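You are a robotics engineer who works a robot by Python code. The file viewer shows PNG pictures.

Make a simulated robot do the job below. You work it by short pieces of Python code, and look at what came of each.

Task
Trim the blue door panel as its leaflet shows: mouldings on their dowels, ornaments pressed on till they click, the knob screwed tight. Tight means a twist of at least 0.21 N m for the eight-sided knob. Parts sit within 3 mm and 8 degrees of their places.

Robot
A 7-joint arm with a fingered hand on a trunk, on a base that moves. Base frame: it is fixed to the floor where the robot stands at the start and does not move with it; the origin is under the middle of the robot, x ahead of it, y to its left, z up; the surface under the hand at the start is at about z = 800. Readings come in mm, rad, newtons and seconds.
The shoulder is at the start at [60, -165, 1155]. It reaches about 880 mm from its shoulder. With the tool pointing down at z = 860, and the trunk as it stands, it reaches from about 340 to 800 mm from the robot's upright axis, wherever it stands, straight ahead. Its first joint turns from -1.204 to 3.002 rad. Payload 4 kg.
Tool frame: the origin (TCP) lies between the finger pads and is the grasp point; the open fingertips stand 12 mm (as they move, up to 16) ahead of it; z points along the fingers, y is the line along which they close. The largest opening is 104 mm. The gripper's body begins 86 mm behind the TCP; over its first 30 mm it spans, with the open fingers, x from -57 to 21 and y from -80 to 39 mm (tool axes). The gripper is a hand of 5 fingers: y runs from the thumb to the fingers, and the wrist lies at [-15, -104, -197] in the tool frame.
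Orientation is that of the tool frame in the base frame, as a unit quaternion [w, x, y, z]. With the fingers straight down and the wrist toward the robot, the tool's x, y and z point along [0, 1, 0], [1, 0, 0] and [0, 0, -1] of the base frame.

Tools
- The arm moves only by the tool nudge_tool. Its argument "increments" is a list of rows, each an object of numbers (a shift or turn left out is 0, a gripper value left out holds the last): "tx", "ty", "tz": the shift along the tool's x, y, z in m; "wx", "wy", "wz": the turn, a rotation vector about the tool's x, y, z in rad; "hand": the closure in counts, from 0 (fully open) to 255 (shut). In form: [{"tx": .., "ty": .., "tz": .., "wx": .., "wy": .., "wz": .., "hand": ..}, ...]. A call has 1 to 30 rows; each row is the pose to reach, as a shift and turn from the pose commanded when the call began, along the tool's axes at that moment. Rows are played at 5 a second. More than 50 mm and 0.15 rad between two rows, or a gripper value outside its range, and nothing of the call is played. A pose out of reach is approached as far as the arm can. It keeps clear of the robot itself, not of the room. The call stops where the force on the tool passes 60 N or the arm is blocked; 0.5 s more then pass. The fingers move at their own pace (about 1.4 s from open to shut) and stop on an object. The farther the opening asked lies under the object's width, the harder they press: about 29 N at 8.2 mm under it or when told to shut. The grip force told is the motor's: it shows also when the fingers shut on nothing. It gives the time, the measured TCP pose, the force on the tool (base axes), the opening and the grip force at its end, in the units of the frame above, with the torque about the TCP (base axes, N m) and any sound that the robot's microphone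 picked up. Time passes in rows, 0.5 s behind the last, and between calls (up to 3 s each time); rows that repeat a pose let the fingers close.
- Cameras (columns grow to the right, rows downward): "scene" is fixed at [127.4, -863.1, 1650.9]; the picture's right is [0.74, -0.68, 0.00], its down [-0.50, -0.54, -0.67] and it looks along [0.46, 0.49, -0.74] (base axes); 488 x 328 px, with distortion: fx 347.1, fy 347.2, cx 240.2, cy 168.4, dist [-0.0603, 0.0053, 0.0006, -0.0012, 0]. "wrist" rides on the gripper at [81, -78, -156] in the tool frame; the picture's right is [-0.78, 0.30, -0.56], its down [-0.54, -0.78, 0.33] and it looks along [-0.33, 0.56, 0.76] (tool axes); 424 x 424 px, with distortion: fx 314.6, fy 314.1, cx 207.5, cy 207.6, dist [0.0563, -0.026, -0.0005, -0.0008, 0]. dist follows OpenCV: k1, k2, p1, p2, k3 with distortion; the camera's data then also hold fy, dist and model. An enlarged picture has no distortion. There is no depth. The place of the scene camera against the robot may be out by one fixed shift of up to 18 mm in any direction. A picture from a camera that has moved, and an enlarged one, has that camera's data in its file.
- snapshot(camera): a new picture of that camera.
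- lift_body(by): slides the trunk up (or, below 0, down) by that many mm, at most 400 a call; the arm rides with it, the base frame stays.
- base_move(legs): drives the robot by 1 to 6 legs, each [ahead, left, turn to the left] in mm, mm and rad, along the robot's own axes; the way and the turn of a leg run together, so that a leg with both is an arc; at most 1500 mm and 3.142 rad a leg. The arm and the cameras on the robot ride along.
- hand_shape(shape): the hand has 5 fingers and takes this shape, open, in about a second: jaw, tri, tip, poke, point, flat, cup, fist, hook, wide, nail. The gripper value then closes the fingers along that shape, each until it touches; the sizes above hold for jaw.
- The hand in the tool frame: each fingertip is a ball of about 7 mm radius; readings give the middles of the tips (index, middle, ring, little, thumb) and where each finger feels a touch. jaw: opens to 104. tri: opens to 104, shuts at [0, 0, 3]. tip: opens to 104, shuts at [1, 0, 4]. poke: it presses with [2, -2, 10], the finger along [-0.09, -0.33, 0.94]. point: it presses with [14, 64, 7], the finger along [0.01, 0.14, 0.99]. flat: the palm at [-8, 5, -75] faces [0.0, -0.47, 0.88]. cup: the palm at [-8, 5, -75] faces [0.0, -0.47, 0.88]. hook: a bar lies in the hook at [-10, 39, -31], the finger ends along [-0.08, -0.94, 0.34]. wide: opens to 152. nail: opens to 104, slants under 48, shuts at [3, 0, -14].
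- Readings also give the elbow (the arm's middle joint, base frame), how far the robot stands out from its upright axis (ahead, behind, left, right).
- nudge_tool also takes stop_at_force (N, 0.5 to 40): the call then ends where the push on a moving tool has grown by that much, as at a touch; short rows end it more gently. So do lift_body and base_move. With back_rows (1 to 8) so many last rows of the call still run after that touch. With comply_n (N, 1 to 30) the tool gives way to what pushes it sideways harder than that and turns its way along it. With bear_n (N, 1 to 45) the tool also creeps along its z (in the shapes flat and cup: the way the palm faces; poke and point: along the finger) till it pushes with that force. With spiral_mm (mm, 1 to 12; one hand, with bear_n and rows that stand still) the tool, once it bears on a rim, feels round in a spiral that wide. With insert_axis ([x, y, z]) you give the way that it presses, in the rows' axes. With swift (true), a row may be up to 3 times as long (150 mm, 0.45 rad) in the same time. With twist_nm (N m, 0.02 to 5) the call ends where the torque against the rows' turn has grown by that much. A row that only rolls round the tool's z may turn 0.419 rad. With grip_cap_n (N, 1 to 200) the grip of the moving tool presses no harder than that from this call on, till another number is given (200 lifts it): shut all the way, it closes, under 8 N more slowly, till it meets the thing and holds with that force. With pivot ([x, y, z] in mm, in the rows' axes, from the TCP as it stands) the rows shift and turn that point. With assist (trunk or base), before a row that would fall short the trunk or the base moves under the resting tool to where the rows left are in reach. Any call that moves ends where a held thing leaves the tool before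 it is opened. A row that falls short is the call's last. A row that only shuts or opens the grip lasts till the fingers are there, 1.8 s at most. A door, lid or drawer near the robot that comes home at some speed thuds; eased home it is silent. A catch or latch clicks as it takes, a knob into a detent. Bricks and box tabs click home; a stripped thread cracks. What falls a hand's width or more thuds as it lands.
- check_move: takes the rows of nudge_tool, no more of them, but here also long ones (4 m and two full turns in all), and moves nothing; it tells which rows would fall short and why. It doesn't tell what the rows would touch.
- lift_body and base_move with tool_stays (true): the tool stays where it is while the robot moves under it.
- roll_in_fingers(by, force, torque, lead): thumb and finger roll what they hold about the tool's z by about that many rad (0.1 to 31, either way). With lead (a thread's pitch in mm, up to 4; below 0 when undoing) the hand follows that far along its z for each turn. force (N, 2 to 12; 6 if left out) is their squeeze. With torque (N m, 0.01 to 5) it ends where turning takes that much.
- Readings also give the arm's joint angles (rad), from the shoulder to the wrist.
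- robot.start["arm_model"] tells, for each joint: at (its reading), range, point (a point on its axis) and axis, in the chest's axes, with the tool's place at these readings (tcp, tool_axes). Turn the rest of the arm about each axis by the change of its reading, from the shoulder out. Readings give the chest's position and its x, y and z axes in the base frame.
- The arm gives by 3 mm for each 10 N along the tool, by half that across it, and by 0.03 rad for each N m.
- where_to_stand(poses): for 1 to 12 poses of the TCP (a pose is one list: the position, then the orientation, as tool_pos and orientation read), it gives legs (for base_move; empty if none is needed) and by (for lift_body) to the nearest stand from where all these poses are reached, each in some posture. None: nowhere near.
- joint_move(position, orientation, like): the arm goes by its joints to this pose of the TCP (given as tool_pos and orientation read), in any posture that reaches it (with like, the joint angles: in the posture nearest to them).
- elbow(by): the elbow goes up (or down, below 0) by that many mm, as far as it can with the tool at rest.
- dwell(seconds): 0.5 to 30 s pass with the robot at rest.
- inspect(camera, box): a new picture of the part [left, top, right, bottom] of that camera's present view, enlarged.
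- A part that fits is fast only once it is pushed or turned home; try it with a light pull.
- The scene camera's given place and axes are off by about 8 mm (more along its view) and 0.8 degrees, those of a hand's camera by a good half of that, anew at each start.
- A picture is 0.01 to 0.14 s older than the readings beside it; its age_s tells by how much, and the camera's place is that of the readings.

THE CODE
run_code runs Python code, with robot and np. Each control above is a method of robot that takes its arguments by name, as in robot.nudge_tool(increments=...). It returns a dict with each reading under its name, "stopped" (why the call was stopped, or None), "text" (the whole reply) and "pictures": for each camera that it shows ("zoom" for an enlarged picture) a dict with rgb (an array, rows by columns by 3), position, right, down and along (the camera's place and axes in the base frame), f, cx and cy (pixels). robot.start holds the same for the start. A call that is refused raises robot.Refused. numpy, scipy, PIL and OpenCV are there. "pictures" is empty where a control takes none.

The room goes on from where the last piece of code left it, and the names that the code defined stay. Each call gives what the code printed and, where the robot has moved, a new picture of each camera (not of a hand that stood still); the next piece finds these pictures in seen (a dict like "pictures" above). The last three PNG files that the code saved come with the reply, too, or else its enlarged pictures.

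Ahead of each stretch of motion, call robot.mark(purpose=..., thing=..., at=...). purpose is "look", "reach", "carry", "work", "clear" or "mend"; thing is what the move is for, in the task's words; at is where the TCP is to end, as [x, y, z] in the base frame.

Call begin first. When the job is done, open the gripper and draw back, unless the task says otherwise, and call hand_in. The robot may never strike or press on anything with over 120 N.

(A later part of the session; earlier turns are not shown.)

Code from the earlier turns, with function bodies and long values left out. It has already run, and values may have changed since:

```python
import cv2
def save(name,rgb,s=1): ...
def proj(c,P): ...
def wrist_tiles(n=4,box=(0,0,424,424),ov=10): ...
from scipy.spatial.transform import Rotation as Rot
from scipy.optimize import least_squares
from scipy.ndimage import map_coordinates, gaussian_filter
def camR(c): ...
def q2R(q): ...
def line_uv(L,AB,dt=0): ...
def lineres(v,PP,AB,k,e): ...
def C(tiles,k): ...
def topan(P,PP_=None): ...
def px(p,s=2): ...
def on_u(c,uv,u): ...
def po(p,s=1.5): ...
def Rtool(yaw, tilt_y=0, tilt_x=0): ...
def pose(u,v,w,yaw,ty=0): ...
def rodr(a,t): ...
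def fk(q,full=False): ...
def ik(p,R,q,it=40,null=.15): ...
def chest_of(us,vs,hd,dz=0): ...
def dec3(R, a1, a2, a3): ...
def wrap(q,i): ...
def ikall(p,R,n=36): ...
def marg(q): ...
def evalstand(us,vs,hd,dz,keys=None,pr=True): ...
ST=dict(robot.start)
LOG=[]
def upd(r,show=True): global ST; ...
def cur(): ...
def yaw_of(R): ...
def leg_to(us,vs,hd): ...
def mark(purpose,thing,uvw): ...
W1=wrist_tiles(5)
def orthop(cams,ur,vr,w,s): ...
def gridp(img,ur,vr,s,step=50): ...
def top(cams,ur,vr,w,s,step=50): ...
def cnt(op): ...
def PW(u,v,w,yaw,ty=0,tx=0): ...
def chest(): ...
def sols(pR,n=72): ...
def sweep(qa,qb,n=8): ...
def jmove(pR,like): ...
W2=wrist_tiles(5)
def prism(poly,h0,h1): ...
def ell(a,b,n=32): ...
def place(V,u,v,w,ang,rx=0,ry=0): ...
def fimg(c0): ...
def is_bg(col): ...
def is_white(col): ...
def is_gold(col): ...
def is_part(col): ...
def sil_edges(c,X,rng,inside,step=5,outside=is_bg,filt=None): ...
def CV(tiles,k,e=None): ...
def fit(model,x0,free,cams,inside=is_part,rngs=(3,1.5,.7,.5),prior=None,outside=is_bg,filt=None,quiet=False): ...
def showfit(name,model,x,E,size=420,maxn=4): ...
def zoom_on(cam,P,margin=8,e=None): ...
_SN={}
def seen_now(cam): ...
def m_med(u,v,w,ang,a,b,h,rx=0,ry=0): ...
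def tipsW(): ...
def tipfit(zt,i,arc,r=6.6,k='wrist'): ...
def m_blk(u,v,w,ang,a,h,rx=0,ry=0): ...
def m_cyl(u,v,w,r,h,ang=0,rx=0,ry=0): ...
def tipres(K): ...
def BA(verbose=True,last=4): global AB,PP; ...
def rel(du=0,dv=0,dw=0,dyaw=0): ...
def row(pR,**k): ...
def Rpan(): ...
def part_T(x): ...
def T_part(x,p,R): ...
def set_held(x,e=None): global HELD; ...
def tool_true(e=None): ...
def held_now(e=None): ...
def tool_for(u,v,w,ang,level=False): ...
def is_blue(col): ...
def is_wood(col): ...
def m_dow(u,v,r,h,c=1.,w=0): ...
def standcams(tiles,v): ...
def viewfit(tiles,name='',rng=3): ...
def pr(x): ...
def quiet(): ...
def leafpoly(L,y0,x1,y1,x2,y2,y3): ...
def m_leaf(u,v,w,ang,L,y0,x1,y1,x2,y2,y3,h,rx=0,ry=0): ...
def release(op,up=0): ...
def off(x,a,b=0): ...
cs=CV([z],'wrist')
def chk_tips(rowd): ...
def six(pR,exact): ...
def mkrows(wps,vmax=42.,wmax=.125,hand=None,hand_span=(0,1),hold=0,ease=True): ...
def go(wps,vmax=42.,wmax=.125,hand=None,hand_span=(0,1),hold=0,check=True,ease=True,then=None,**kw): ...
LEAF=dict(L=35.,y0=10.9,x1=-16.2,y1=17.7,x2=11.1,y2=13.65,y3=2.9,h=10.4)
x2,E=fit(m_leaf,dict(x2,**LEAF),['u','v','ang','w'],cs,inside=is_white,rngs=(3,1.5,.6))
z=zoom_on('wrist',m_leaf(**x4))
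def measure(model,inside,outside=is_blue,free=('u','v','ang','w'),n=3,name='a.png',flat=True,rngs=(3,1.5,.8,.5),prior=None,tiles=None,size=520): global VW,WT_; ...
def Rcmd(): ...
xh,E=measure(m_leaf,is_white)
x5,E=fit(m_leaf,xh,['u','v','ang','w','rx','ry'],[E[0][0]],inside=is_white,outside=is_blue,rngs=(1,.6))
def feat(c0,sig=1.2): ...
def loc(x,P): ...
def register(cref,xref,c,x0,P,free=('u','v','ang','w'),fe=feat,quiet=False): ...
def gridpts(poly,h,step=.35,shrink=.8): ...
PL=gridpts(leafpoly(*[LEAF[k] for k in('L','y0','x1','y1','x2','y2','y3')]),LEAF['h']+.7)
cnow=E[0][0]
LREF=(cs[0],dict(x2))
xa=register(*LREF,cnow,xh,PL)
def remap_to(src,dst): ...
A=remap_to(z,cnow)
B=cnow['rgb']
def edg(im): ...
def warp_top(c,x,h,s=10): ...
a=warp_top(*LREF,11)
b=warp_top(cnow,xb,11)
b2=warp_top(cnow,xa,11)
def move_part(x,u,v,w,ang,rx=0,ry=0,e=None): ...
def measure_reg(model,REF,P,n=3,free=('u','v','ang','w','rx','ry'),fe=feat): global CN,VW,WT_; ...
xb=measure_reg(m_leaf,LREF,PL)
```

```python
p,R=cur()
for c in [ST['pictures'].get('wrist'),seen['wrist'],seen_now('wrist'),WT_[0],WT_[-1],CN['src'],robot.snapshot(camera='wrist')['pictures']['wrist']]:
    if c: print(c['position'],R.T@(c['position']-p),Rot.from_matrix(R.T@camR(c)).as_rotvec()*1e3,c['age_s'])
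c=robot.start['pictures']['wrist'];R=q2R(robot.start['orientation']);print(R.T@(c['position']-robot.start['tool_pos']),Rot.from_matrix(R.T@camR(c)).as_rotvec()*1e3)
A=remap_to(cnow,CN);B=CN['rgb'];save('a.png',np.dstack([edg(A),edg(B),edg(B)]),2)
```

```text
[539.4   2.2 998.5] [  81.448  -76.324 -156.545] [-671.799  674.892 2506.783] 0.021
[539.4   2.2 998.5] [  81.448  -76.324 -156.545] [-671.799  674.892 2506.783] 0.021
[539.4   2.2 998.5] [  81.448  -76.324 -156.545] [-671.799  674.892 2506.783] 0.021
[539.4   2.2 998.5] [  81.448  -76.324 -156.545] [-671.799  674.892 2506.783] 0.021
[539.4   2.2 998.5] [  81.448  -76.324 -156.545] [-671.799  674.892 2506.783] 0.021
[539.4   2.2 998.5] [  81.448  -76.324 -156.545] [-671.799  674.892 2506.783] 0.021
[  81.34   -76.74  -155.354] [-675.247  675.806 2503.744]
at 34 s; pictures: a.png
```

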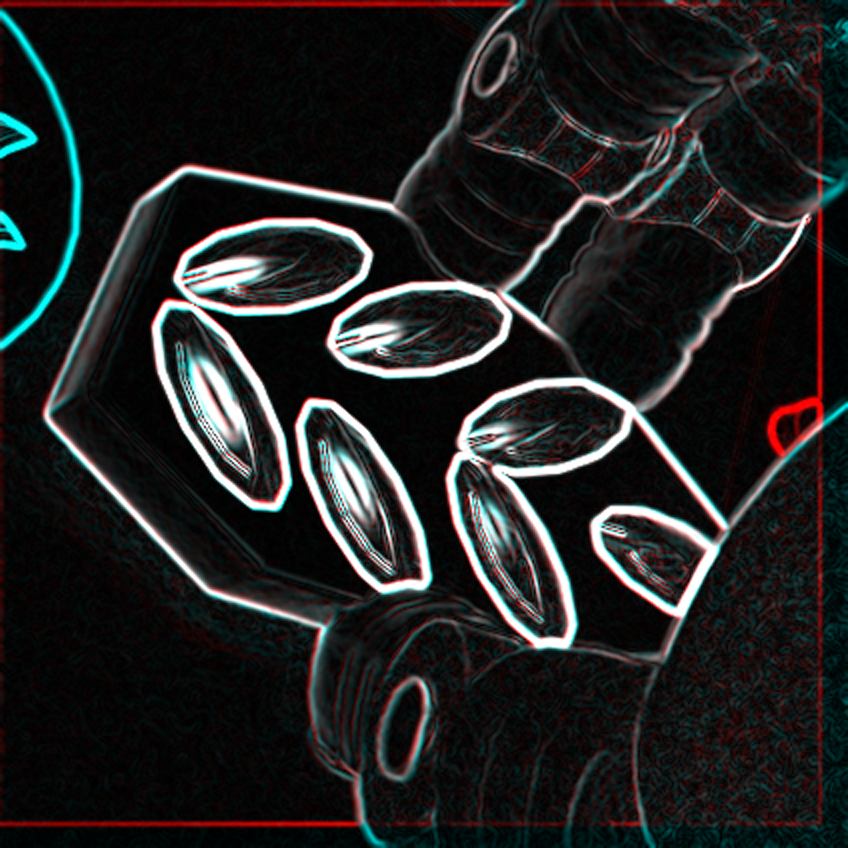

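```python
pairs=[(robot.start,robot.start['pictures']['wrist'])]
byc={l['clock']:l for l in LOG}
for (cam,t),c in _SN.items():
    if cam=='wrist' and t in byc: pairs.append((byc[t],c))
pairs+=[(byc[2.0],W1[0]),(byc[6.5],W2[0])]
Ms=[];
for l,c in pairs:
    R=q2R(l['orientation']);Ms.append(np.r_[R.T@(c['position']-l['tool_pos']),Rot.from_matrix(R.T@camR(c)).as_rotvec()*1e3]);print(l['clock'],Ms[-1])
Ms=np.array(Ms);print(Ms.mean(0),Ms.std(0))
MT=Ms.mean(0)[:3];MR=Rot.from_rotvec(Ms.mean(0)[3:]/1e3).as_matrix()
def tool_of(c): R=camR(c)@MR.T;return c['position']-R@MT,R
def cur(): return tool_of(seen_now('wrist'))
set_held(xb,VW['e'])
```

```text
0.0 [  81.34   -76.74  -155.354 -675.247  675.806 2503.744]
8.1 [  81.312  -76.731 -156.    -674.609  670.053 2505.993]
10.0 [  80.556  -75.528 -156.807 -672.364  670.694 2506.442]
11.9 [  81.886  -77.491 -157.304 -672.449  672.063 2506.952]
14.1 [  80.516  -77.669 -157.295 -675.082  672.497 2506.53 ]
18.1 [  80.64   -76.772 -155.869 -673.576  672.393 2507.028]
19.1 [  81.431  -76.135 -156.771 -673.352  670.723 2508.2  ]
21.1 [  81.238  -77.193 -157.248 -674.151  669.442 2508.176]
26.9 [  81.705  -76.595 -155.379 -673.083  670.367 2506.294]
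28.9 [  80.404  -76.803 -156.327 -673.408  671.743 2507.734]
29.6 [  81.086  -75.995 -155.321 -673.59   673.51  2506.854]
30.1 [  79.886  -75.808 -155.631 -675.632  673.909 2505.582]
32.6 [  81.572  -77.089 -158.447 -676.683  673.104 2506.737]
33.6 [  81.448  -76.324 -156.545 -671.799  674.892 2506.783]
2.0 [  80.958  -77.399 -157.323 -674.086  672.774 2508.143]
6.5 [  80.78   -75.267 -156.584 -673.886  671.305 2506.666]
[  81.047  -76.596 -156.513 -673.937  672.205 2506.741] [0.527 0.684 0.861 1.246 1.718 1.076]
in hand [-0.34  1.23 12.46] [  -1.12   -2.21 -179.26]
at 34 s; pictures: none, as the robot has not moved
```

```python
def cmdpos():
    a=chk_tips(dict(tx=0.))[0];return (a-np.array(ST['fingertips'])@Rcmd().T).mean(0)
def track(): print('true-cmd',(topan(tool_true(VW['e'])[0])-topan(cmdpos())).round(2),(Rpan().T@Rot.from_matrix(tool_true(VW['e'])[1]@Rcmd().T).as_rotvec()*1e3).round(1))
track()
go([move_part(xb,71.3,0,8.0,0)],vmax=8,check=False)
xb=measure_reg(m_leaf,LREF,PL);track();quiet()
```

```text
true-cmd [-0.18  0.38 -0.08] [-1.1  1.8  2. ]
t=34.3 pan [71.28 -0.72 20.73] yaw -0.73 tilt [2.16 0.88] F [-0.1, -0.1, 0.1] T [0.01, -0.04, 0.02] w 23.2 g 29.1 stop: None
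   > touch: [[8.6, 16.1, 3.4], [-10.5, 14.7, 3.0], -, -, [-0.6, -15.8, 1.3]]
   > joints allow a turn about the tool's z of: [1.222, -1.047]
view 371 mad 0.008 [-0.894  0.886 -0.52   0.08  -0.301 -1.326]
reg u=71.40 v=-0.63 ang=2.00 w=7.96 rx=-0.65 ry=0.29 n 11980 rms 0.173
in hand [-1.    1.12 12.36] [  -1.61   -1.8  -177.34]
true-cmd [-0.33 -0.06 -0.08] [-5.2  0.2  3.3]
at 34 s; pictures: scene, wrist, n.png
```

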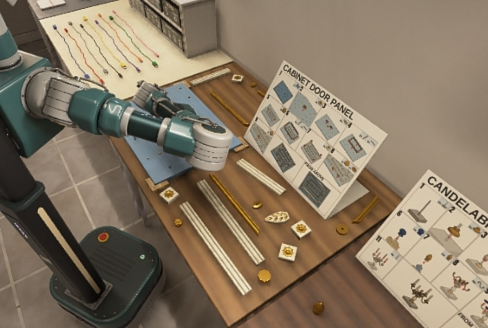

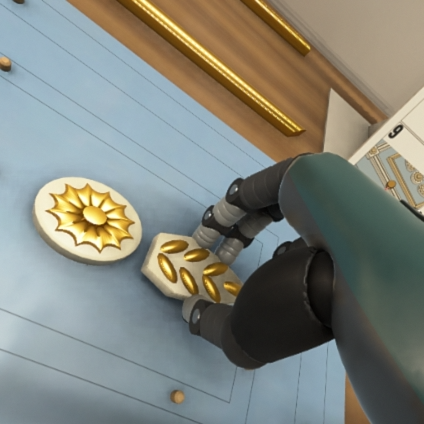

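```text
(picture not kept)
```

```python
A=remap_to(cnow,CN);B=CN['rgb']
a=warp_top(*LREF,11);b=warp_top(CN,xb,11)
save('a.png',np.dstack([edg(A),edg(B),edg(B)]),1.5);save('b.png',np.dstack([edg(a),edg(b),edg(b)]));print(ST['fingertips'],LOG[-2]['fingertips'],LOG[-3]['fingertips'])
```

```text
[[7.4, 20.0, 4.8], [-10.1, 18.3, 3.2], [-25.1, -5.4, -66.5], [-37.0, -4.6, -70.0], [-2.3, -19.6, 2.7]] [[7.4, 20.0, 4.8], [-10.1, 18.3, 3.2], [-24.9, -5.3, -64.7], [-37.0, -4.6, -70.0], [-1.2, -20.1, 3.1]] [[7.4, 20.0, 4.8], [-10.1, 18.3, 3.2], [-24.9, -5.3, -64.7], [-37.0, -4.6, -70.0], [0.6, -19.3, 2.5]]
at 34 s; pictures: a.png, b.png
```

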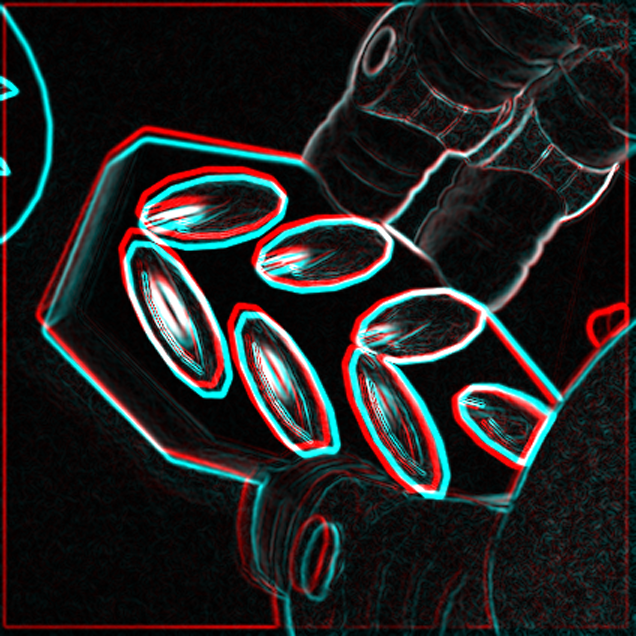

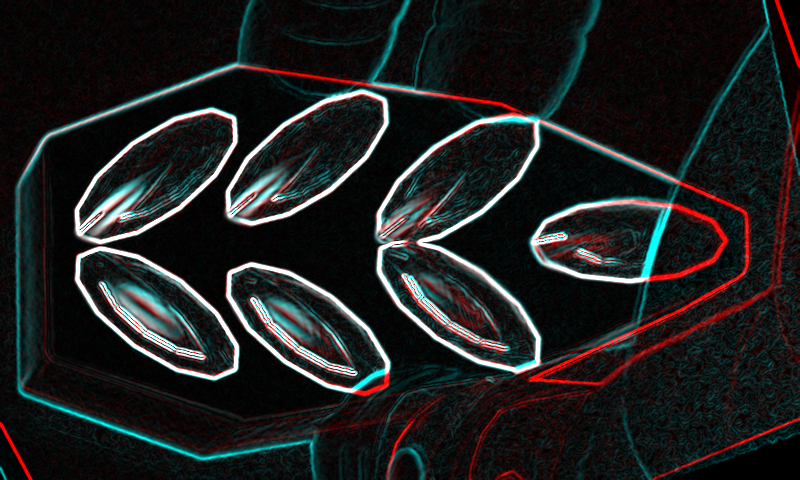

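```python
go([move_part(xb,71.3,0,6.0,0),move_part(xb,71.3,0,-2.5,0)],vmax=2,check=False,ease=False,stop_at_force=8)
xb=measure_reg(m_leaf,LREF,PL);track();quiet()
```

```text
t=35.9 pan [70.44 -1.13 18.22] yaw -2.90 tilt [1.77 1.66] F [0.5, 0.3, 2.0] T [0.04, 0.0, 0.03] w 23.3 g 28.8 stop: stopped in row 6: the force on the tool changed by as much as was asked; the commanded pose now lies on the row's line, as far along as the tool got
   > touch: [[8.9, 15.4, 4.6], [-10.2, 14.0, 3.3], -, -, [-0.6, -16.0, 3.5]]
   > joints allow a turn about the tool's z of: [1.047, -1.047]
   > stopped in row 6: the force on the tool changed by as much as was asked; the commanded pose now lies on the row's line, as far along as the tool got
view 369 mad 0.007 [-0.545  0.398  0.872  0.52  -1.166  1.203]
reg u=70.56 v=0.32 ang=-1.02 w=4.94 rx=0.48 ry=-0.28 n 12031 rms 0.180
in hand [-0.66  1.05 12.08] [  -1.25   -2.09 -178.09]
true-cmd [-0.69  0.    0.19] [-2.8 -0.  -1.2]
at 36 s; pictures: scene, wrist, n.png
```

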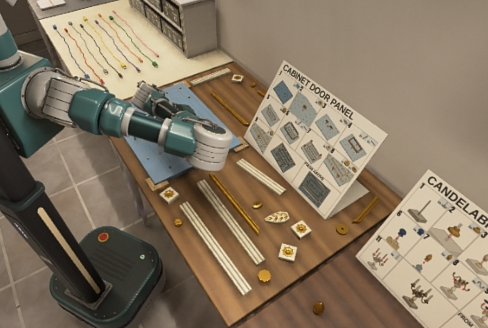

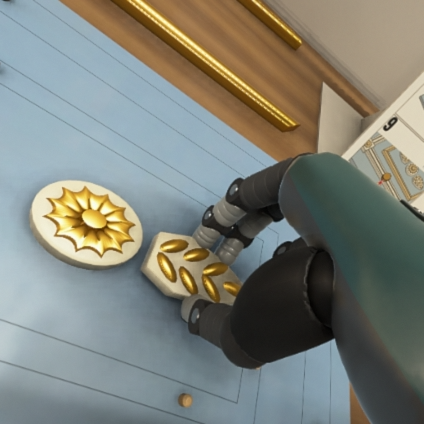

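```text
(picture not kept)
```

```python
def down_axis(): return [float(a) for a in Rcmd().T@np.array([0,0,-1.])]
upd(robot.nudge_tool(increments=[dict(tx=0.)]*3,bear_n=14,spiral_mm=3,insert_axis=down_axis()))
xb=measure_reg(m_leaf,LREF,PL);track();quiet()
```

```text
t=47.0 pan [74.47  0.97 11.53] yaw -3.60 tilt [ 1.98 -1.56] F [0.1, 0.2, 0.6] T [-0.03, -0.03, -0.01] w 22.1 g 28.3 stop: stopped in row 3: it sank and bears again, or is held from two sides; the commanded pose is now the measured one
   > mean force: [-0.04, -0.62, 5.98]
   > touch: [[8.4, 15.1, 3.7], [-6.8, 13.7, 3.9], -, -, [0.0, -16.5, 3.9]]
   > joints allow a turn about the tool's z of: [1.222, -1.047]
   > the tool went since the first touch: [1.0, -4.9, -5.2]
   > stopped in row 3: it sank and bears again, or is held from two sides; the commanded pose is now the measured one
view 360 mad 0.007 [ 0.02   0.743 -0.026 -0.744  0.946  0.753]
reg u=72.42 v=0.56 ang=0.48 w=0.04 rx=-2.51 ry=-0.13 n 11710 rms 0.137
in hand [ 2.21  0.44 11.4 ] [  -1.1    -2.19 -175.85]
true-cmd [-0.23 -0.51 -0.58] [ 3.9 -0.3 -1.1]
at 47 s; pictures: scene, wrist, n.png
```

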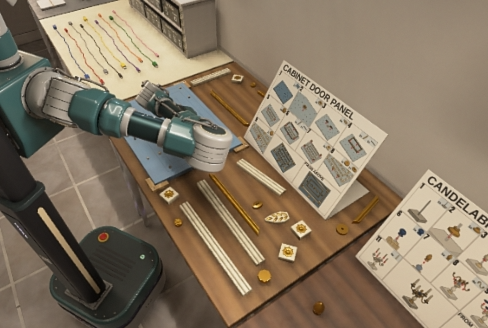

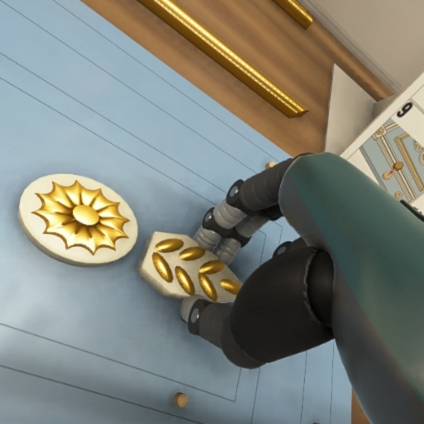

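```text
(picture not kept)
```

```python
release(42)
rows=mkrows([PW(71,0,24,-1),PW(70,0,31,0)],vmax=12);rows[-1]['hand']=255.
upd(robot.nudge_tool(increments=rows+[dict(rows[-1])]));print(ST['fingertips'])
WT_=wrist_tiles(3);VW=viewfit(WT_);CN=CV([zoom_on('wrist',m_leaf(**xb),e=VW['e'])],'wrist',VW['e'])[0]
xc=register(*LREF,CN,xb,PL,free=('u','v','ang','w','rx','ry'));save('a.png',CN['rgb'],1.5)
```

```text
t=48.5 pan [74.15  1.09 12.03] yaw -3.59 tilt [ 2.02 -1.52] F [-0.3, 0.5, 1.5] T [-0.01, -0.08, 0.02] w 44.5 g 0.0 stop: None
   > mean force: [-0.21, -0.18, 0.65]
   > touch: [-, [-13.5, 29.8, 10.6], -, -, -]
   > joints allow a turn about the tool's z of: [1.222, -1.047]
t=50.0 pan [70.92  0.   29.28] yaw 0.04 tilt [ 0.1  -0.49] F [0.5, -0.2, -0.8] T [-0.02, 0.0, 0.01] w 23.0 g 0.2 stop: None
   > joints allow a turn about the tool's z of: [1.222, -4.712]
[[8.7, 16.9, 4.2], [-9.2, 16.7, 3.7], [-25.1, -6.9, -56.3], [-37.6, -7.3, -62.3], [-0.2, -20.9, 2.9]]
view 390 mad 0.007 [-0.024  0.882 -0.839 -1.036  0.301  0.825]
reg u=72.35 v=0.64 ang=0.36 w=-1.47 rx=-0.10 ry=-0.14 n 7495 rms 0.304
at 51 s; pictures: scene, wrist, a.png
```

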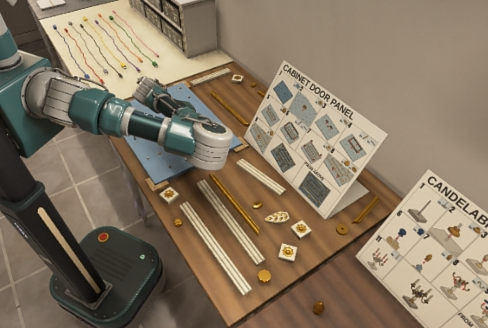

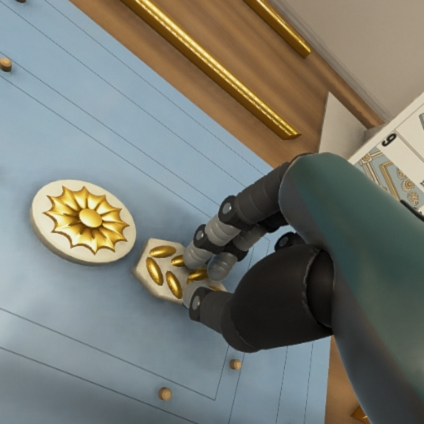

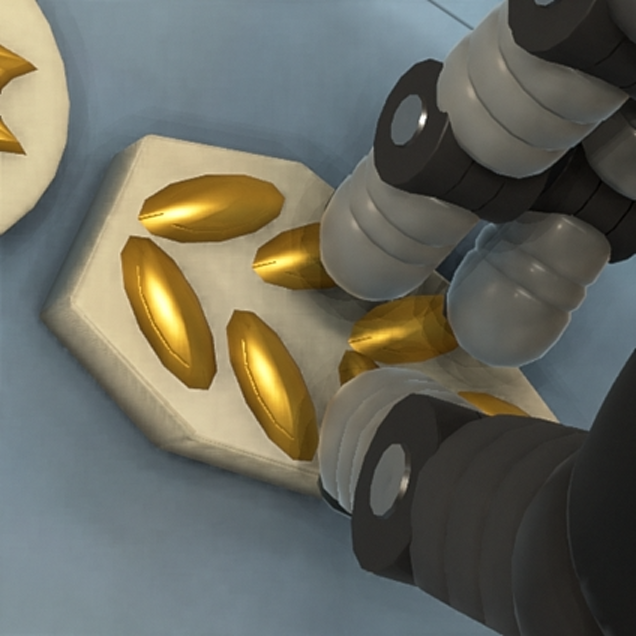

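```python
go([rel(-1,0,-12)],vmax=2.5,check=False,ease=False,stop_at_force=15,hand=255);print(ST['fingertips'])
WT_=wrist_tiles(3);VW=viewfit(WT_);CN=CV([zoom_on('wrist',m_leaf(**xb),e=VW['e'])],'wrist',VW['e'])[0]
xc=register(*LREF,CN,xc,PL,free=('u','v','ang','w','rx','ry'));save('a.png',CN['rgb'],1.5)
```

```text
t=52.1 pan [69.7   1.35 22.8 ] yaw -0.22 tilt [ 0.21 -0.2 ] F [-0.6, -1.9, 10.1] T [0.06, -0.03, -0.04] w 0.0 g 29.1 stop: None
   > joints allow a turn about the tool's z of: [1.222, -4.712]
[[10.0, -1.5, 1.7], [-8.8, -1.6, 1.4], [-24.1, -6.2, -63.1], [-35.8, -7.0, -69.5], [1.2, 2.7, 0.5]]
view 388 mad 0.012 [-0.555  1.555  0.545  1.545 -1.227 -0.629]
reg u=72.84 v=0.33 ang=0.17 w=-1.06 rx=-0.44 ry=-0.11 n 6778 rms 0.545
at 52 s; pictures: scene, wrist, a.png
```

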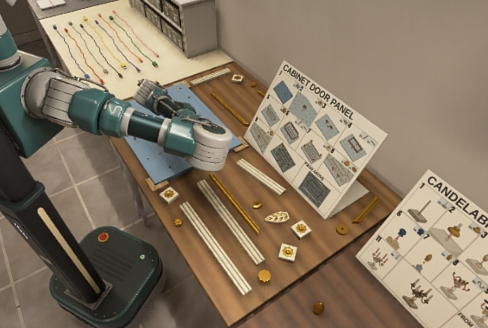

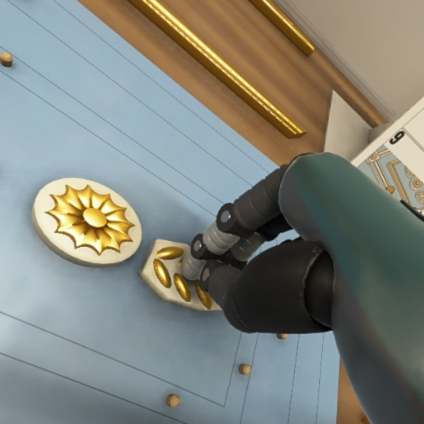

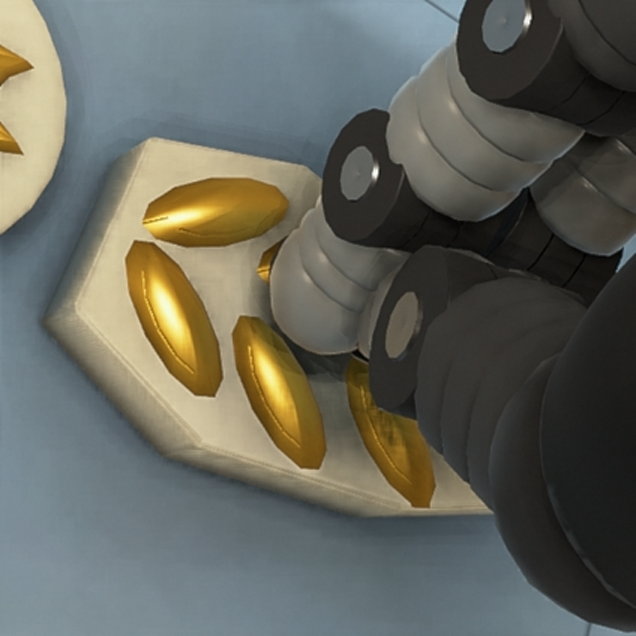

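```python
go([rel(0,0,-8)],vmax=2,check=False,ease=False,stop_at_force=14,hold=1);print(ST['fingertips'])
WT_=wrist_tiles(3);VW=viewfit(WT_);CN=CV([zoom_on('wrist',m_leaf(**xb),e=VW['e'])],'wrist',VW['e'])[0]
xc=register(*LREF,CN,xc,PL,free=('u','v','ang','w','rx','ry'));save('a.png',CN['rgb'],1.5)
```

```text
t=53.3 pan [69.46  1.41 22.5 ] yaw -0.08 tilt [0.42 0.46] F [1.0, -3.5, 22.3] T [0.09, -0.03, -0.01] w 0.0 g 28.9 stop: None
   > touch: [[6.0, 0.6, 3.9], -, -, -, -]
   > joints allow a turn about the tool's z of: [1.222, -4.712]
[[10.0, -1.5, 1.7], [-8.8, -1.6, 1.4], [-25.2, -4.2, -66.3], [-36.9, -4.5, -70.6], [0.5, 1.8, -0.5]]
view 387 mad 0.007 [-0.097  0.919  0.84  -1.156 -2.06   2.967]
reg u=72.85 v=0.28 ang=0.17 w=-1.06 rx=-0.39 ry=-0.14 n 6785 rms 0.503
at 53 s; pictures: scene, wrist, a.png
```

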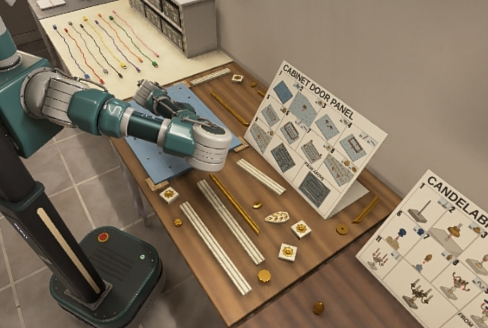

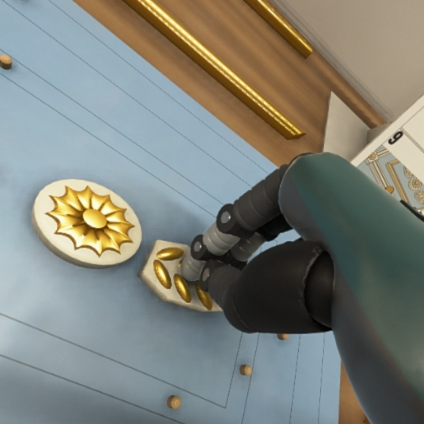

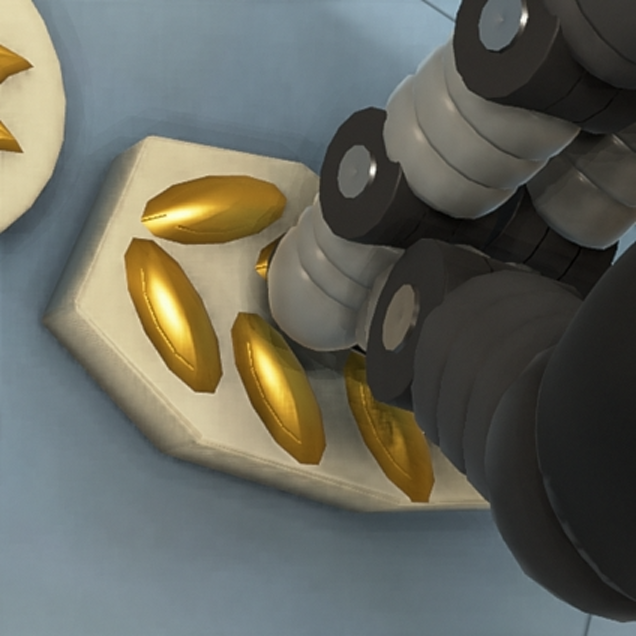

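```python
rows=[row(rel(0,0,12)),row(rel(0,0,17),hand=cnt(46))]
upd(robot.nudge_tool(increments=rows+[dict(rows[-1])]*2))
WT_=wrist_tiles(3);VW=viewfit(WT_);CN=CV([zoom_on('wrist',m_leaf(**xb),e=VW['e'])],'wrist',VW['e'])[0]
xc=register(*LREF,CN,xc,PL,free=('u','v','ang','w','rx','ry'));track()
xd,E=fit(m_leaf,dict(xc,u=72,v=0,w=0,rx=0,ry=0),['u','v','ang','w'],[CN],inside=is_white,outside=is_blue,rngs=(2,1,.6));showfit('a.png',m_leaf,xd,E,size=600)
```

```text
t=54.6 pan [70.83 -0.86 26.87] yaw -0.00 tilt [ 0.09 -0.51] F [0.7, -0.3, 0.0] T [-0.03, -0.03, 0.01] w 45.1 g 0.0 stop: None
   > mean force: [0.02, 0.19, 0.26]
   > joints allow a turn about the tool's z of: [1.222, -4.712]
view 372 mad 0.007 [-0.683  0.5   -0.153 -0.31   0.106  0.587]
reg u=73.24 v=0.56 ang=0.15 w=-1.59 rx=-0.53 ry=-0.28 n 12256 rms 0.151
true-cmd [ 0.82 -1.28 -1.25] [-4.2  2.6 -0.3]
u=72.84(0.17) v=0.34(0.14) ang=0.64(0.12) w=-0.88(0.30) n [125] mad 0.062
at 55 s; pictures: scene, wrist, a.png
```

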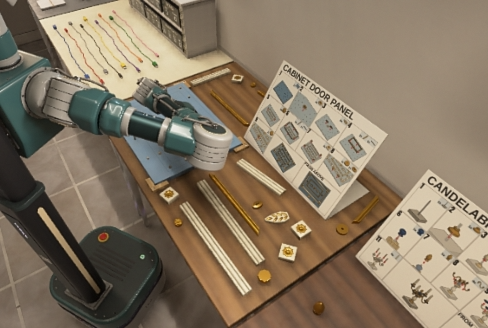

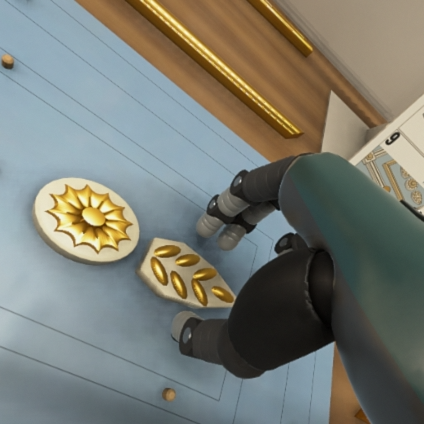

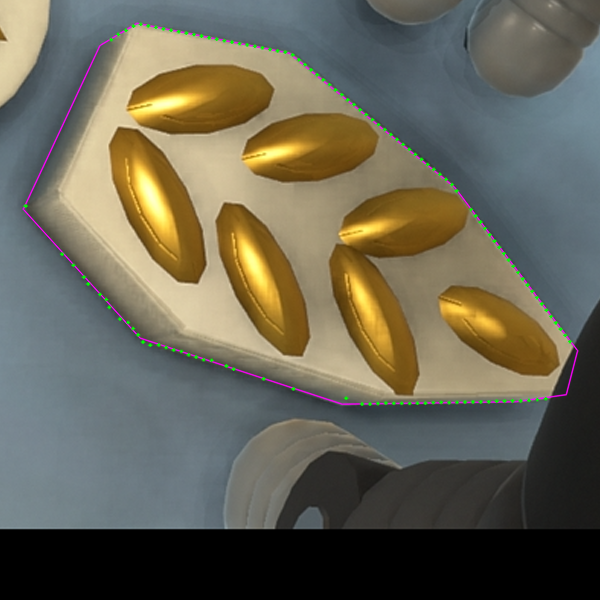

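```python
xe=dict(xc);cp=topan(CN['position']);d=np.array([xc['u'],xc['v'],xc['w']+11])-cp;k=(11-cp[2])/d[2];xe['u'],xe['v']=(cp+d*k)[:2];xe.update(w=0,rx=0,ry=0);pr(xe);LREF2=(CN,xe)
tp=topan(tool_true(VW['e'])[0])
go([rel(70-tp[0],-tp[1],13.2-tp[2])],vmax=8,check=False,then=cnt(14),grip_cap_n=14)
r1=row(rel(0,0,2));upd(robot.nudge_tool(increments=[dict(tx=0.),r1,r1,r1]))
WT_=wrist_tiles(3);VW=viewfit(WT_);CN=CV([zoom_on('wrist',m_leaf(**xb),e=VW['e'])],'wrist',VW['e'])[0]
xc=register(*LREF2,CN,xe,PL,free=('u','v','ang','w','rx','ry'));set_held(xc,VW['e']);quiet()
```

```text
{'u': 72.47, 'v': -0.11, 'w': 0.0, 'ang': 0.15, 'L': 35.0, 'y0': 10.9, 'x1': -16.2, 'y1': 17.7, 'x2': 11.1, 'y2': 13.65, 'y3': 2.9, 'h': 10.4, 'rx': 0.0, 'ry': 0.0}
t=57.0 pan [69.43  0.28 14.  ] yaw -0.06 tilt [ 0.05 -0.46] F [0.0, -0.7, 0.2] T [0.02, -0.03, 0.0] w 26.1 g 14.6 stop: None
   > touch: [[9.0, 16.1, 3.5], [-8.4, 14.0, 3.2], -, -, [0.5, -17.5, 3.3]]
   > joints allow a turn about the tool's z of: [1.222, -4.712]
t=58.0 pan [69.93  1.09 15.46] yaw 0.03 tilt [ 0.06 -0.54] F [-1.1, 0.2, -0.1] T [0.02, -0.01, -0.02] w 26.1 g 14.1 stop: None
   > mean force: [0.19, 0.62, -0.02]
   > touch: [[9.0, 17.0, 3.8], [-8.1, 14.5, 3.3], -, -, [0.7, -18.0, 3.4]]
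   > joints allow a turn about the tool's z of: [1.222, -4.712]
view 361 mad 0.009 [-0.557  0.736  0.298 -0.16   0.113  1.452]
reg u=72.52 v=-0.08 ang=0.71 w=2.06 rx=-0.78 ry=-1.87 n 11349 rms 0.145
in hand [-2.57 -0.44 12.6 ] [  -0.26   -1.98 -179.27]
at 58 s; pictures: scene, wrist, n.png
```

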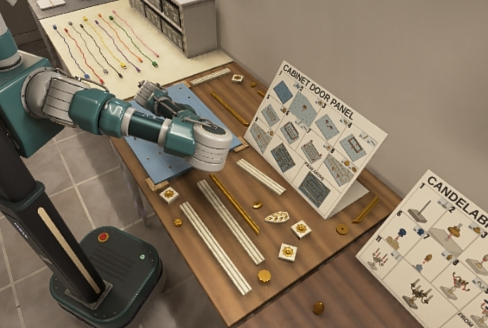

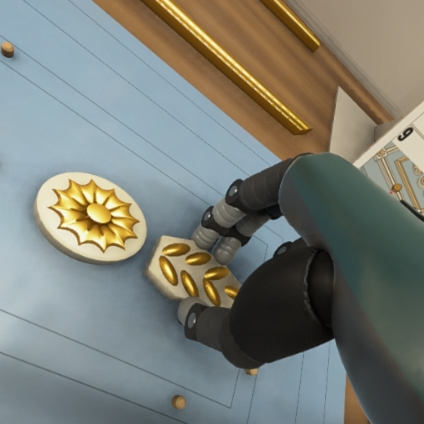

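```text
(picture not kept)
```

```python
mark('mend','leaf ornament',[70,0,12])
go([move_part(xc,72.3,0,10,0)],vmax=5,check=False)
xb=measure_reg(m_leaf,LREF2,PL);track();quiet()
```

```text
t=59.2 pan [70.29  2.59 23.09] yaw -0.53 tilt [1.77 0.19] F [0.2, 0.7, -0.1] T [0.01, 0.02, -0.01] w 26.1 g 13.9 stop: None
   > touch: [[8.8, 16.3, 3.4], [-8.2, 14.5, 3.2], -, -, [0.3, -17.5, 3.0]]
   > joints allow a turn about the tool's z of: [1.222, -1.047]
view 365 mad 0.010 [-0.308  0.539 -0.672  2.039  0.852  1.133]
reg u=72.28 v=1.71 ang=0.19 w=10.71 rx=0.11 ry=-0.42 n 11315 rms 0.147
in hand [-2.65 -0.43 12.59] [  -0.24   -2.22 -179.27]
true-cmd [ 0.48  0.57 -1.46] [-3.  -0.2  3.2]
at 59 s; pictures: scene, wrist, n.png
```

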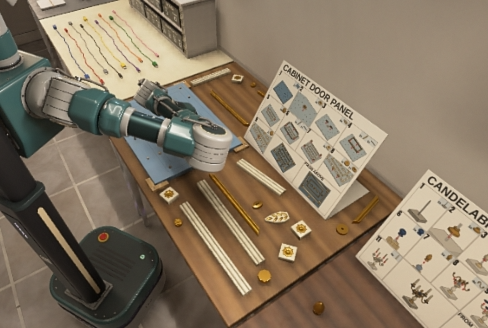

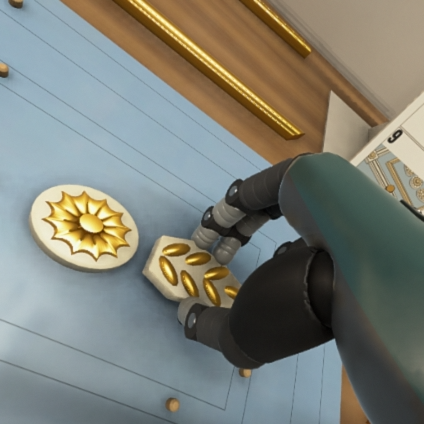

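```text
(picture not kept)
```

```python
def errs(x,u,v,ang): return np.array([x['u']-u,x['v']-v,(x['ang']-ang+180)%360-180])
go([move_part(xb,72.3,0,7.8,0)],vmax=5,check=False)
xb=measure_reg(m_leaf,LREF2,PL);track()
if np.hypot(*errs(xb,72.3,0,0)[:2])<.8:
    go([move_part(xb,72.3,0,6.3,0),move_part(xb,72.3,0,-3,0)],vmax=2,check=False,ease=False,stop_at_force=10)
    xb=measure_reg(m_leaf,LREF2,PL);track()
quiet()
```

```text
t=59.9 pan [69.22  0.28 21.06] yaw -1.07 tilt [2.34 0.49] F [0.6, 0.9, -0.3] T [0.02, 0.02, -0.01] w 26.1 g 13.8 stop: None
   > touch: [[7.9, 16.1, 4.5], [-8.1, 13.9, 3.8], -, -, [1.0, -18.4, 2.7]]
   > joints allow a turn about the tool's z of: [1.222, -1.047]
view 370 mad 0.010 [0.129 0.813 0.762 1.095 0.88  0.17 ]
reg u=72.14 v=-0.01 ang=-0.33 w=7.70 rx=0.39 ry=0.08 n 11307 rms 0.151
in hand [-2.65 -0.43 12.57] [  -0.21   -2.24 -179.27]
true-cmd [ 0.44  0.2  -1.39] [ 3.3  1.1 -2.4]
t=61.4 pan [69.49  0.33 12.09] yaw -0.65 tilt [2.28 0.02] F [2.5, -2.2, 2.9] T [0.04, -0.04, -0.03] w 25.9 g 13.7 stop: None
   > touch: [[9.5, 15.9, 4.7], [-6.8, 14.4, 2.5], -, -, [1.0, -16.9, 3.0]]
   > joints allow a turn about the tool's z of: [1.222, -1.047]
view 363 mad 0.006 [-0.098  0.638 -0.381 -0.644  0.488 -0.28 ]
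reg u=71.85 v=-0.51 ang=-0.49 w=-0.15 rx=0.20 ry=-0.04 n 11306 rms 0.145
in hand [-2.58  0.01 12.2 ] [   0.19   -2.28 -179.82]
true-cmd [-0.   -0.21  1.01] [-0.   1.3 -1.4]
at 61 s; pictures: scene, wrist, n.png
```

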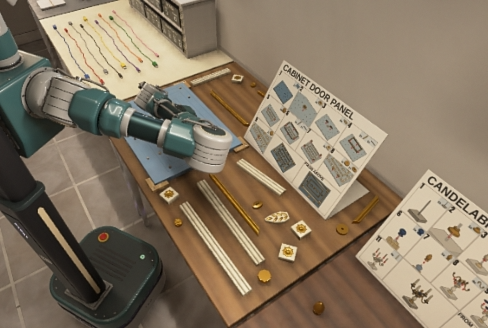

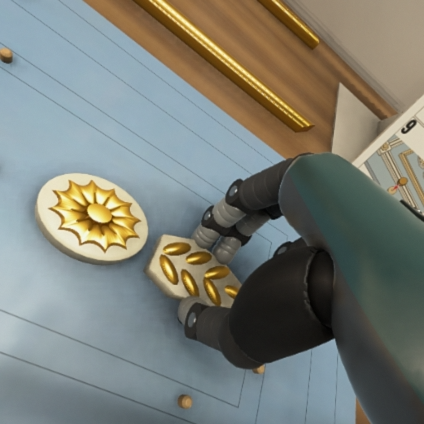

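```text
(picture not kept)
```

```python
go([rel(0.3,0.4,-6)],vmax=1.2,check=False,ease=False,stop_at_force=12,hold=1)
xb=measure_reg(m_leaf,LREF2,PL);track();quiet()
```

```text
t=63.4 pan [70.17 -0.05 12.13] yaw -0.71 tilt [2.45 0.28] F [0.0, -1.0, 4.2] T [0.02, -0.07, 0.0] w 26.0 g 13.7 stop: stopped in row 7: the force on the tool changed by as much as was asked; the commanded pose now lies on the row's line, as far along as the tool got
   > touch: [[8.8, 16.0, 3.8], [-8.3, 13.8, 3.4], -, -, [0.9, -16.5, 3.9]]
   > joints allow a turn about the tool's z of: [1.222, -1.047]
   > stopped in row 7: the force on the tool changed by as much as was asked; the commanded pose now lies on the row's line, as far along as the tool got
view 364 mad 0.008 [-0.564  0.332  0.24   1.677 -0.087  0.36 ]
reg u=71.74 v=-0.36 ang=-0.32 w=-0.11 rx=0.22 ry=-0.01 n 11304 rms 0.138
in hand [-2.46 -0.34 11.58] [  -0.16   -2.5  -179.65]
true-cmd [ 0.15 -0.72  0.08] [-1.3  1.8 -1.3]
at 63 s; pictures: scene, wrist, n.png
```

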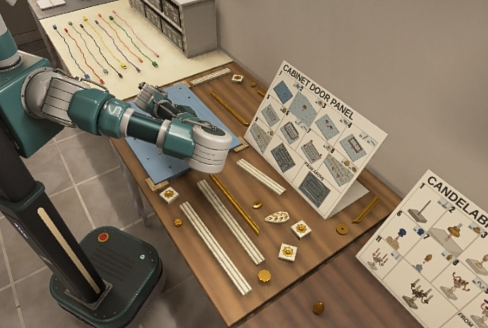

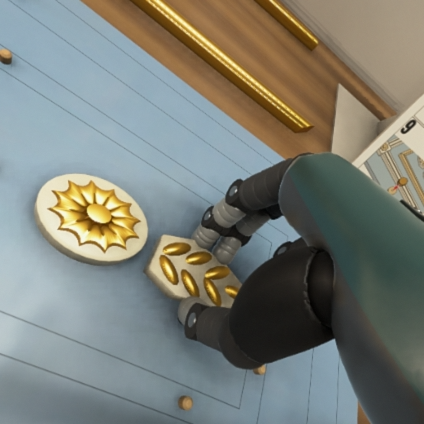

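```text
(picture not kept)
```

```python
r1=row(rel(0,0,2.8));upd(robot.nudge_tool(increments=[r1,r1,r1]))
xb=measure_reg(m_leaf,LREF2,PL);track();quiet()
```

```text
t=64.2 pan [70.64  0.49 12.88] yaw -0.62 tilt [2.39 0.27] F [-0.3, -0.2, 0.3] T [0.01, 0.0, 0.04] w 25.6 g 13.7 stop: None
   > mean force: [-0.31, -0.27, -0.54]
   > touch: [[10.0, 15.4, 3.5], [-7.5, 13.6, 3.5], -, -, [1.2, -16.7, 2.9]]
   > joints allow a turn about the tool's z of: [1.222, -1.047]
view 361 mad 0.006 [-0.399 -0.166 -0.668  0.777 -0.395  0.755]
reg u=71.75 v=-0.08 ang=0.05 w=0.87 rx=-0.25 ry=0.02 n 11164 rms 0.145
in hand [-2.4  -0.36 12.26] [  -0.59   -2.43 -179.32]
true-cmd [ 0.12 -0.51 -0.95] [-2.   0.9 -0.5]
at 64 s; pictures: scene, wrist, n.png
```

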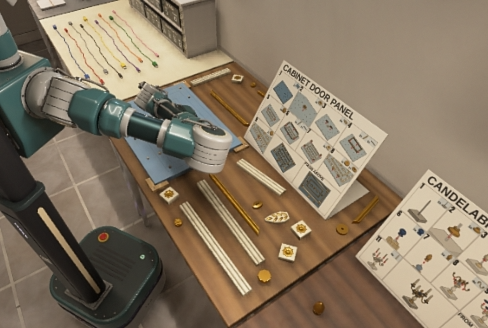

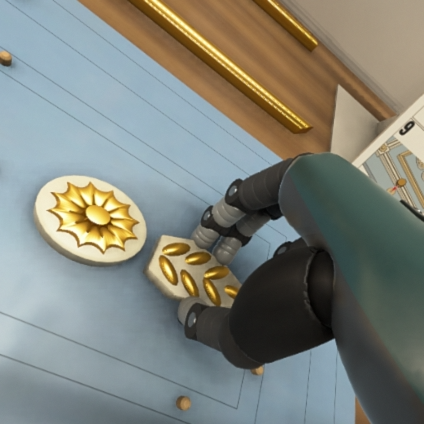

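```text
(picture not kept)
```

```python
go([rel(0.3,0,-2.6)],vmax=1.5,check=False,ease=False,then=cnt(46))
x0=dict(LEAF,u=528,v=58,w=-18,ang=-110)
zs=zoom_on('scene',m_leaf(**x0));xl2,E=fit(m_leaf,x0,['u','v','ang'],CV([zs],'scene'),inside=is_white,rngs=(5,3,1.5,1));showfit('a.png',m_leaf,xl2,E)
U,V=off(xl2,-2)
wps=[rel(0,0,25),PW(200,20,60,20),PW(450,45,55,60),PW(U,V,18,xl2['ang']+180)]
go(wps+[PW(U,V,-6,xl2['ang']+180)],check='only')
```

```text
t=66.1 pan [69.66  0.59 11.5 ] yaw -0.63 tilt [2.39 0.36] F [-0.1, 0.6, 0.8] T [-0.02, -0.03, -0.01] w 45.8 g 0.1 stop: None
   > touch: [-, [-11.5, 29.1, 12.4], -, -, -]
   > joints allow a turn about the tool's z of: [1.222, -1.047]
u=524.12(0.15) v=58.38(0.15) ang=-116.29(0.35) n [48] mad 0.323
15 would fall short: row 3 (row 3: joint 4 at its end (1 is at the shoulder); short by 39.0 mm and 0.105 rad; another posture of the arm reaches the last pose; with assist the robot looks for a place from which the rows are in reach)
at 66 s; pictures: scene, wrist, a.png
```

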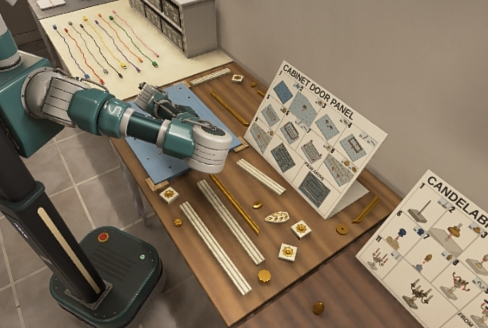

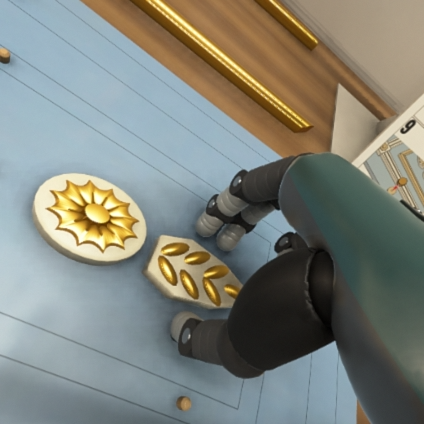

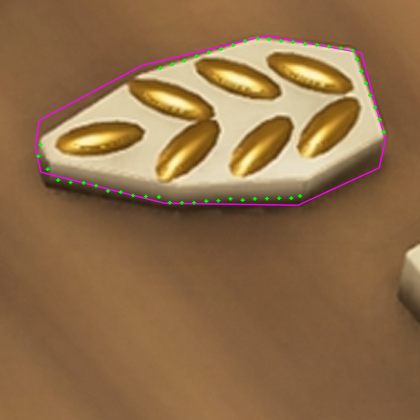

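```python
xl2=dict(LEAF,u=525.4,v=57.1,w=-18,ang=-111.5);U,V=off(xl2,-2)
mark('reach','second leaf ornament',[U,V,-5])
wps=[rel(0,2,22),PW(130,55,48,15),PW(280,80,50,38),PW(460,65,45,62),PW(U,V,18,xl2['ang']+180)]
go(wps,hand=cnt(50));print(ST['joint angles'])
CN=CV([zoom_on('wrist',m_leaf(**xl2))],'wrist')[0]
x2,E=fit(m_leaf,xl2,['u','v','ang','w'],[CN],inside=is_white,rngs=(5,3,1.5,.6));showfit('a.png',m_leaf,x2,E,size=500)
x3=register(*LREF2,CN,x2,PL,free=('u','v','ang','w','rx','ry'))
```

```text
t=69.7 pan [528.17  59.69  17.44] yaw 68.75 tilt [0.02 0.07] F [-0.5, 0.5, -0.2] T [-0.02, 0.0, 0.0] w 49.6 g 0.1 stop: None
   > joints allow a turn about the tool's z of: [4.712, -1.396]
[1.457, 1.908, -1.948, 1.058, 2.539, -1.26, -1.829]
u=523.28(0.09) v=61.23(0.19) ang=-112.57(0.15) w=-22.47(0.29) n [170] mad 0.088
reg u=524.78 v=56.77 ang=-112.27 w=-17.38 rx=-0.27 ry=-0.44 n 12128 rms 0.351
at 70 s; pictures: scene, wrist, a.png
```

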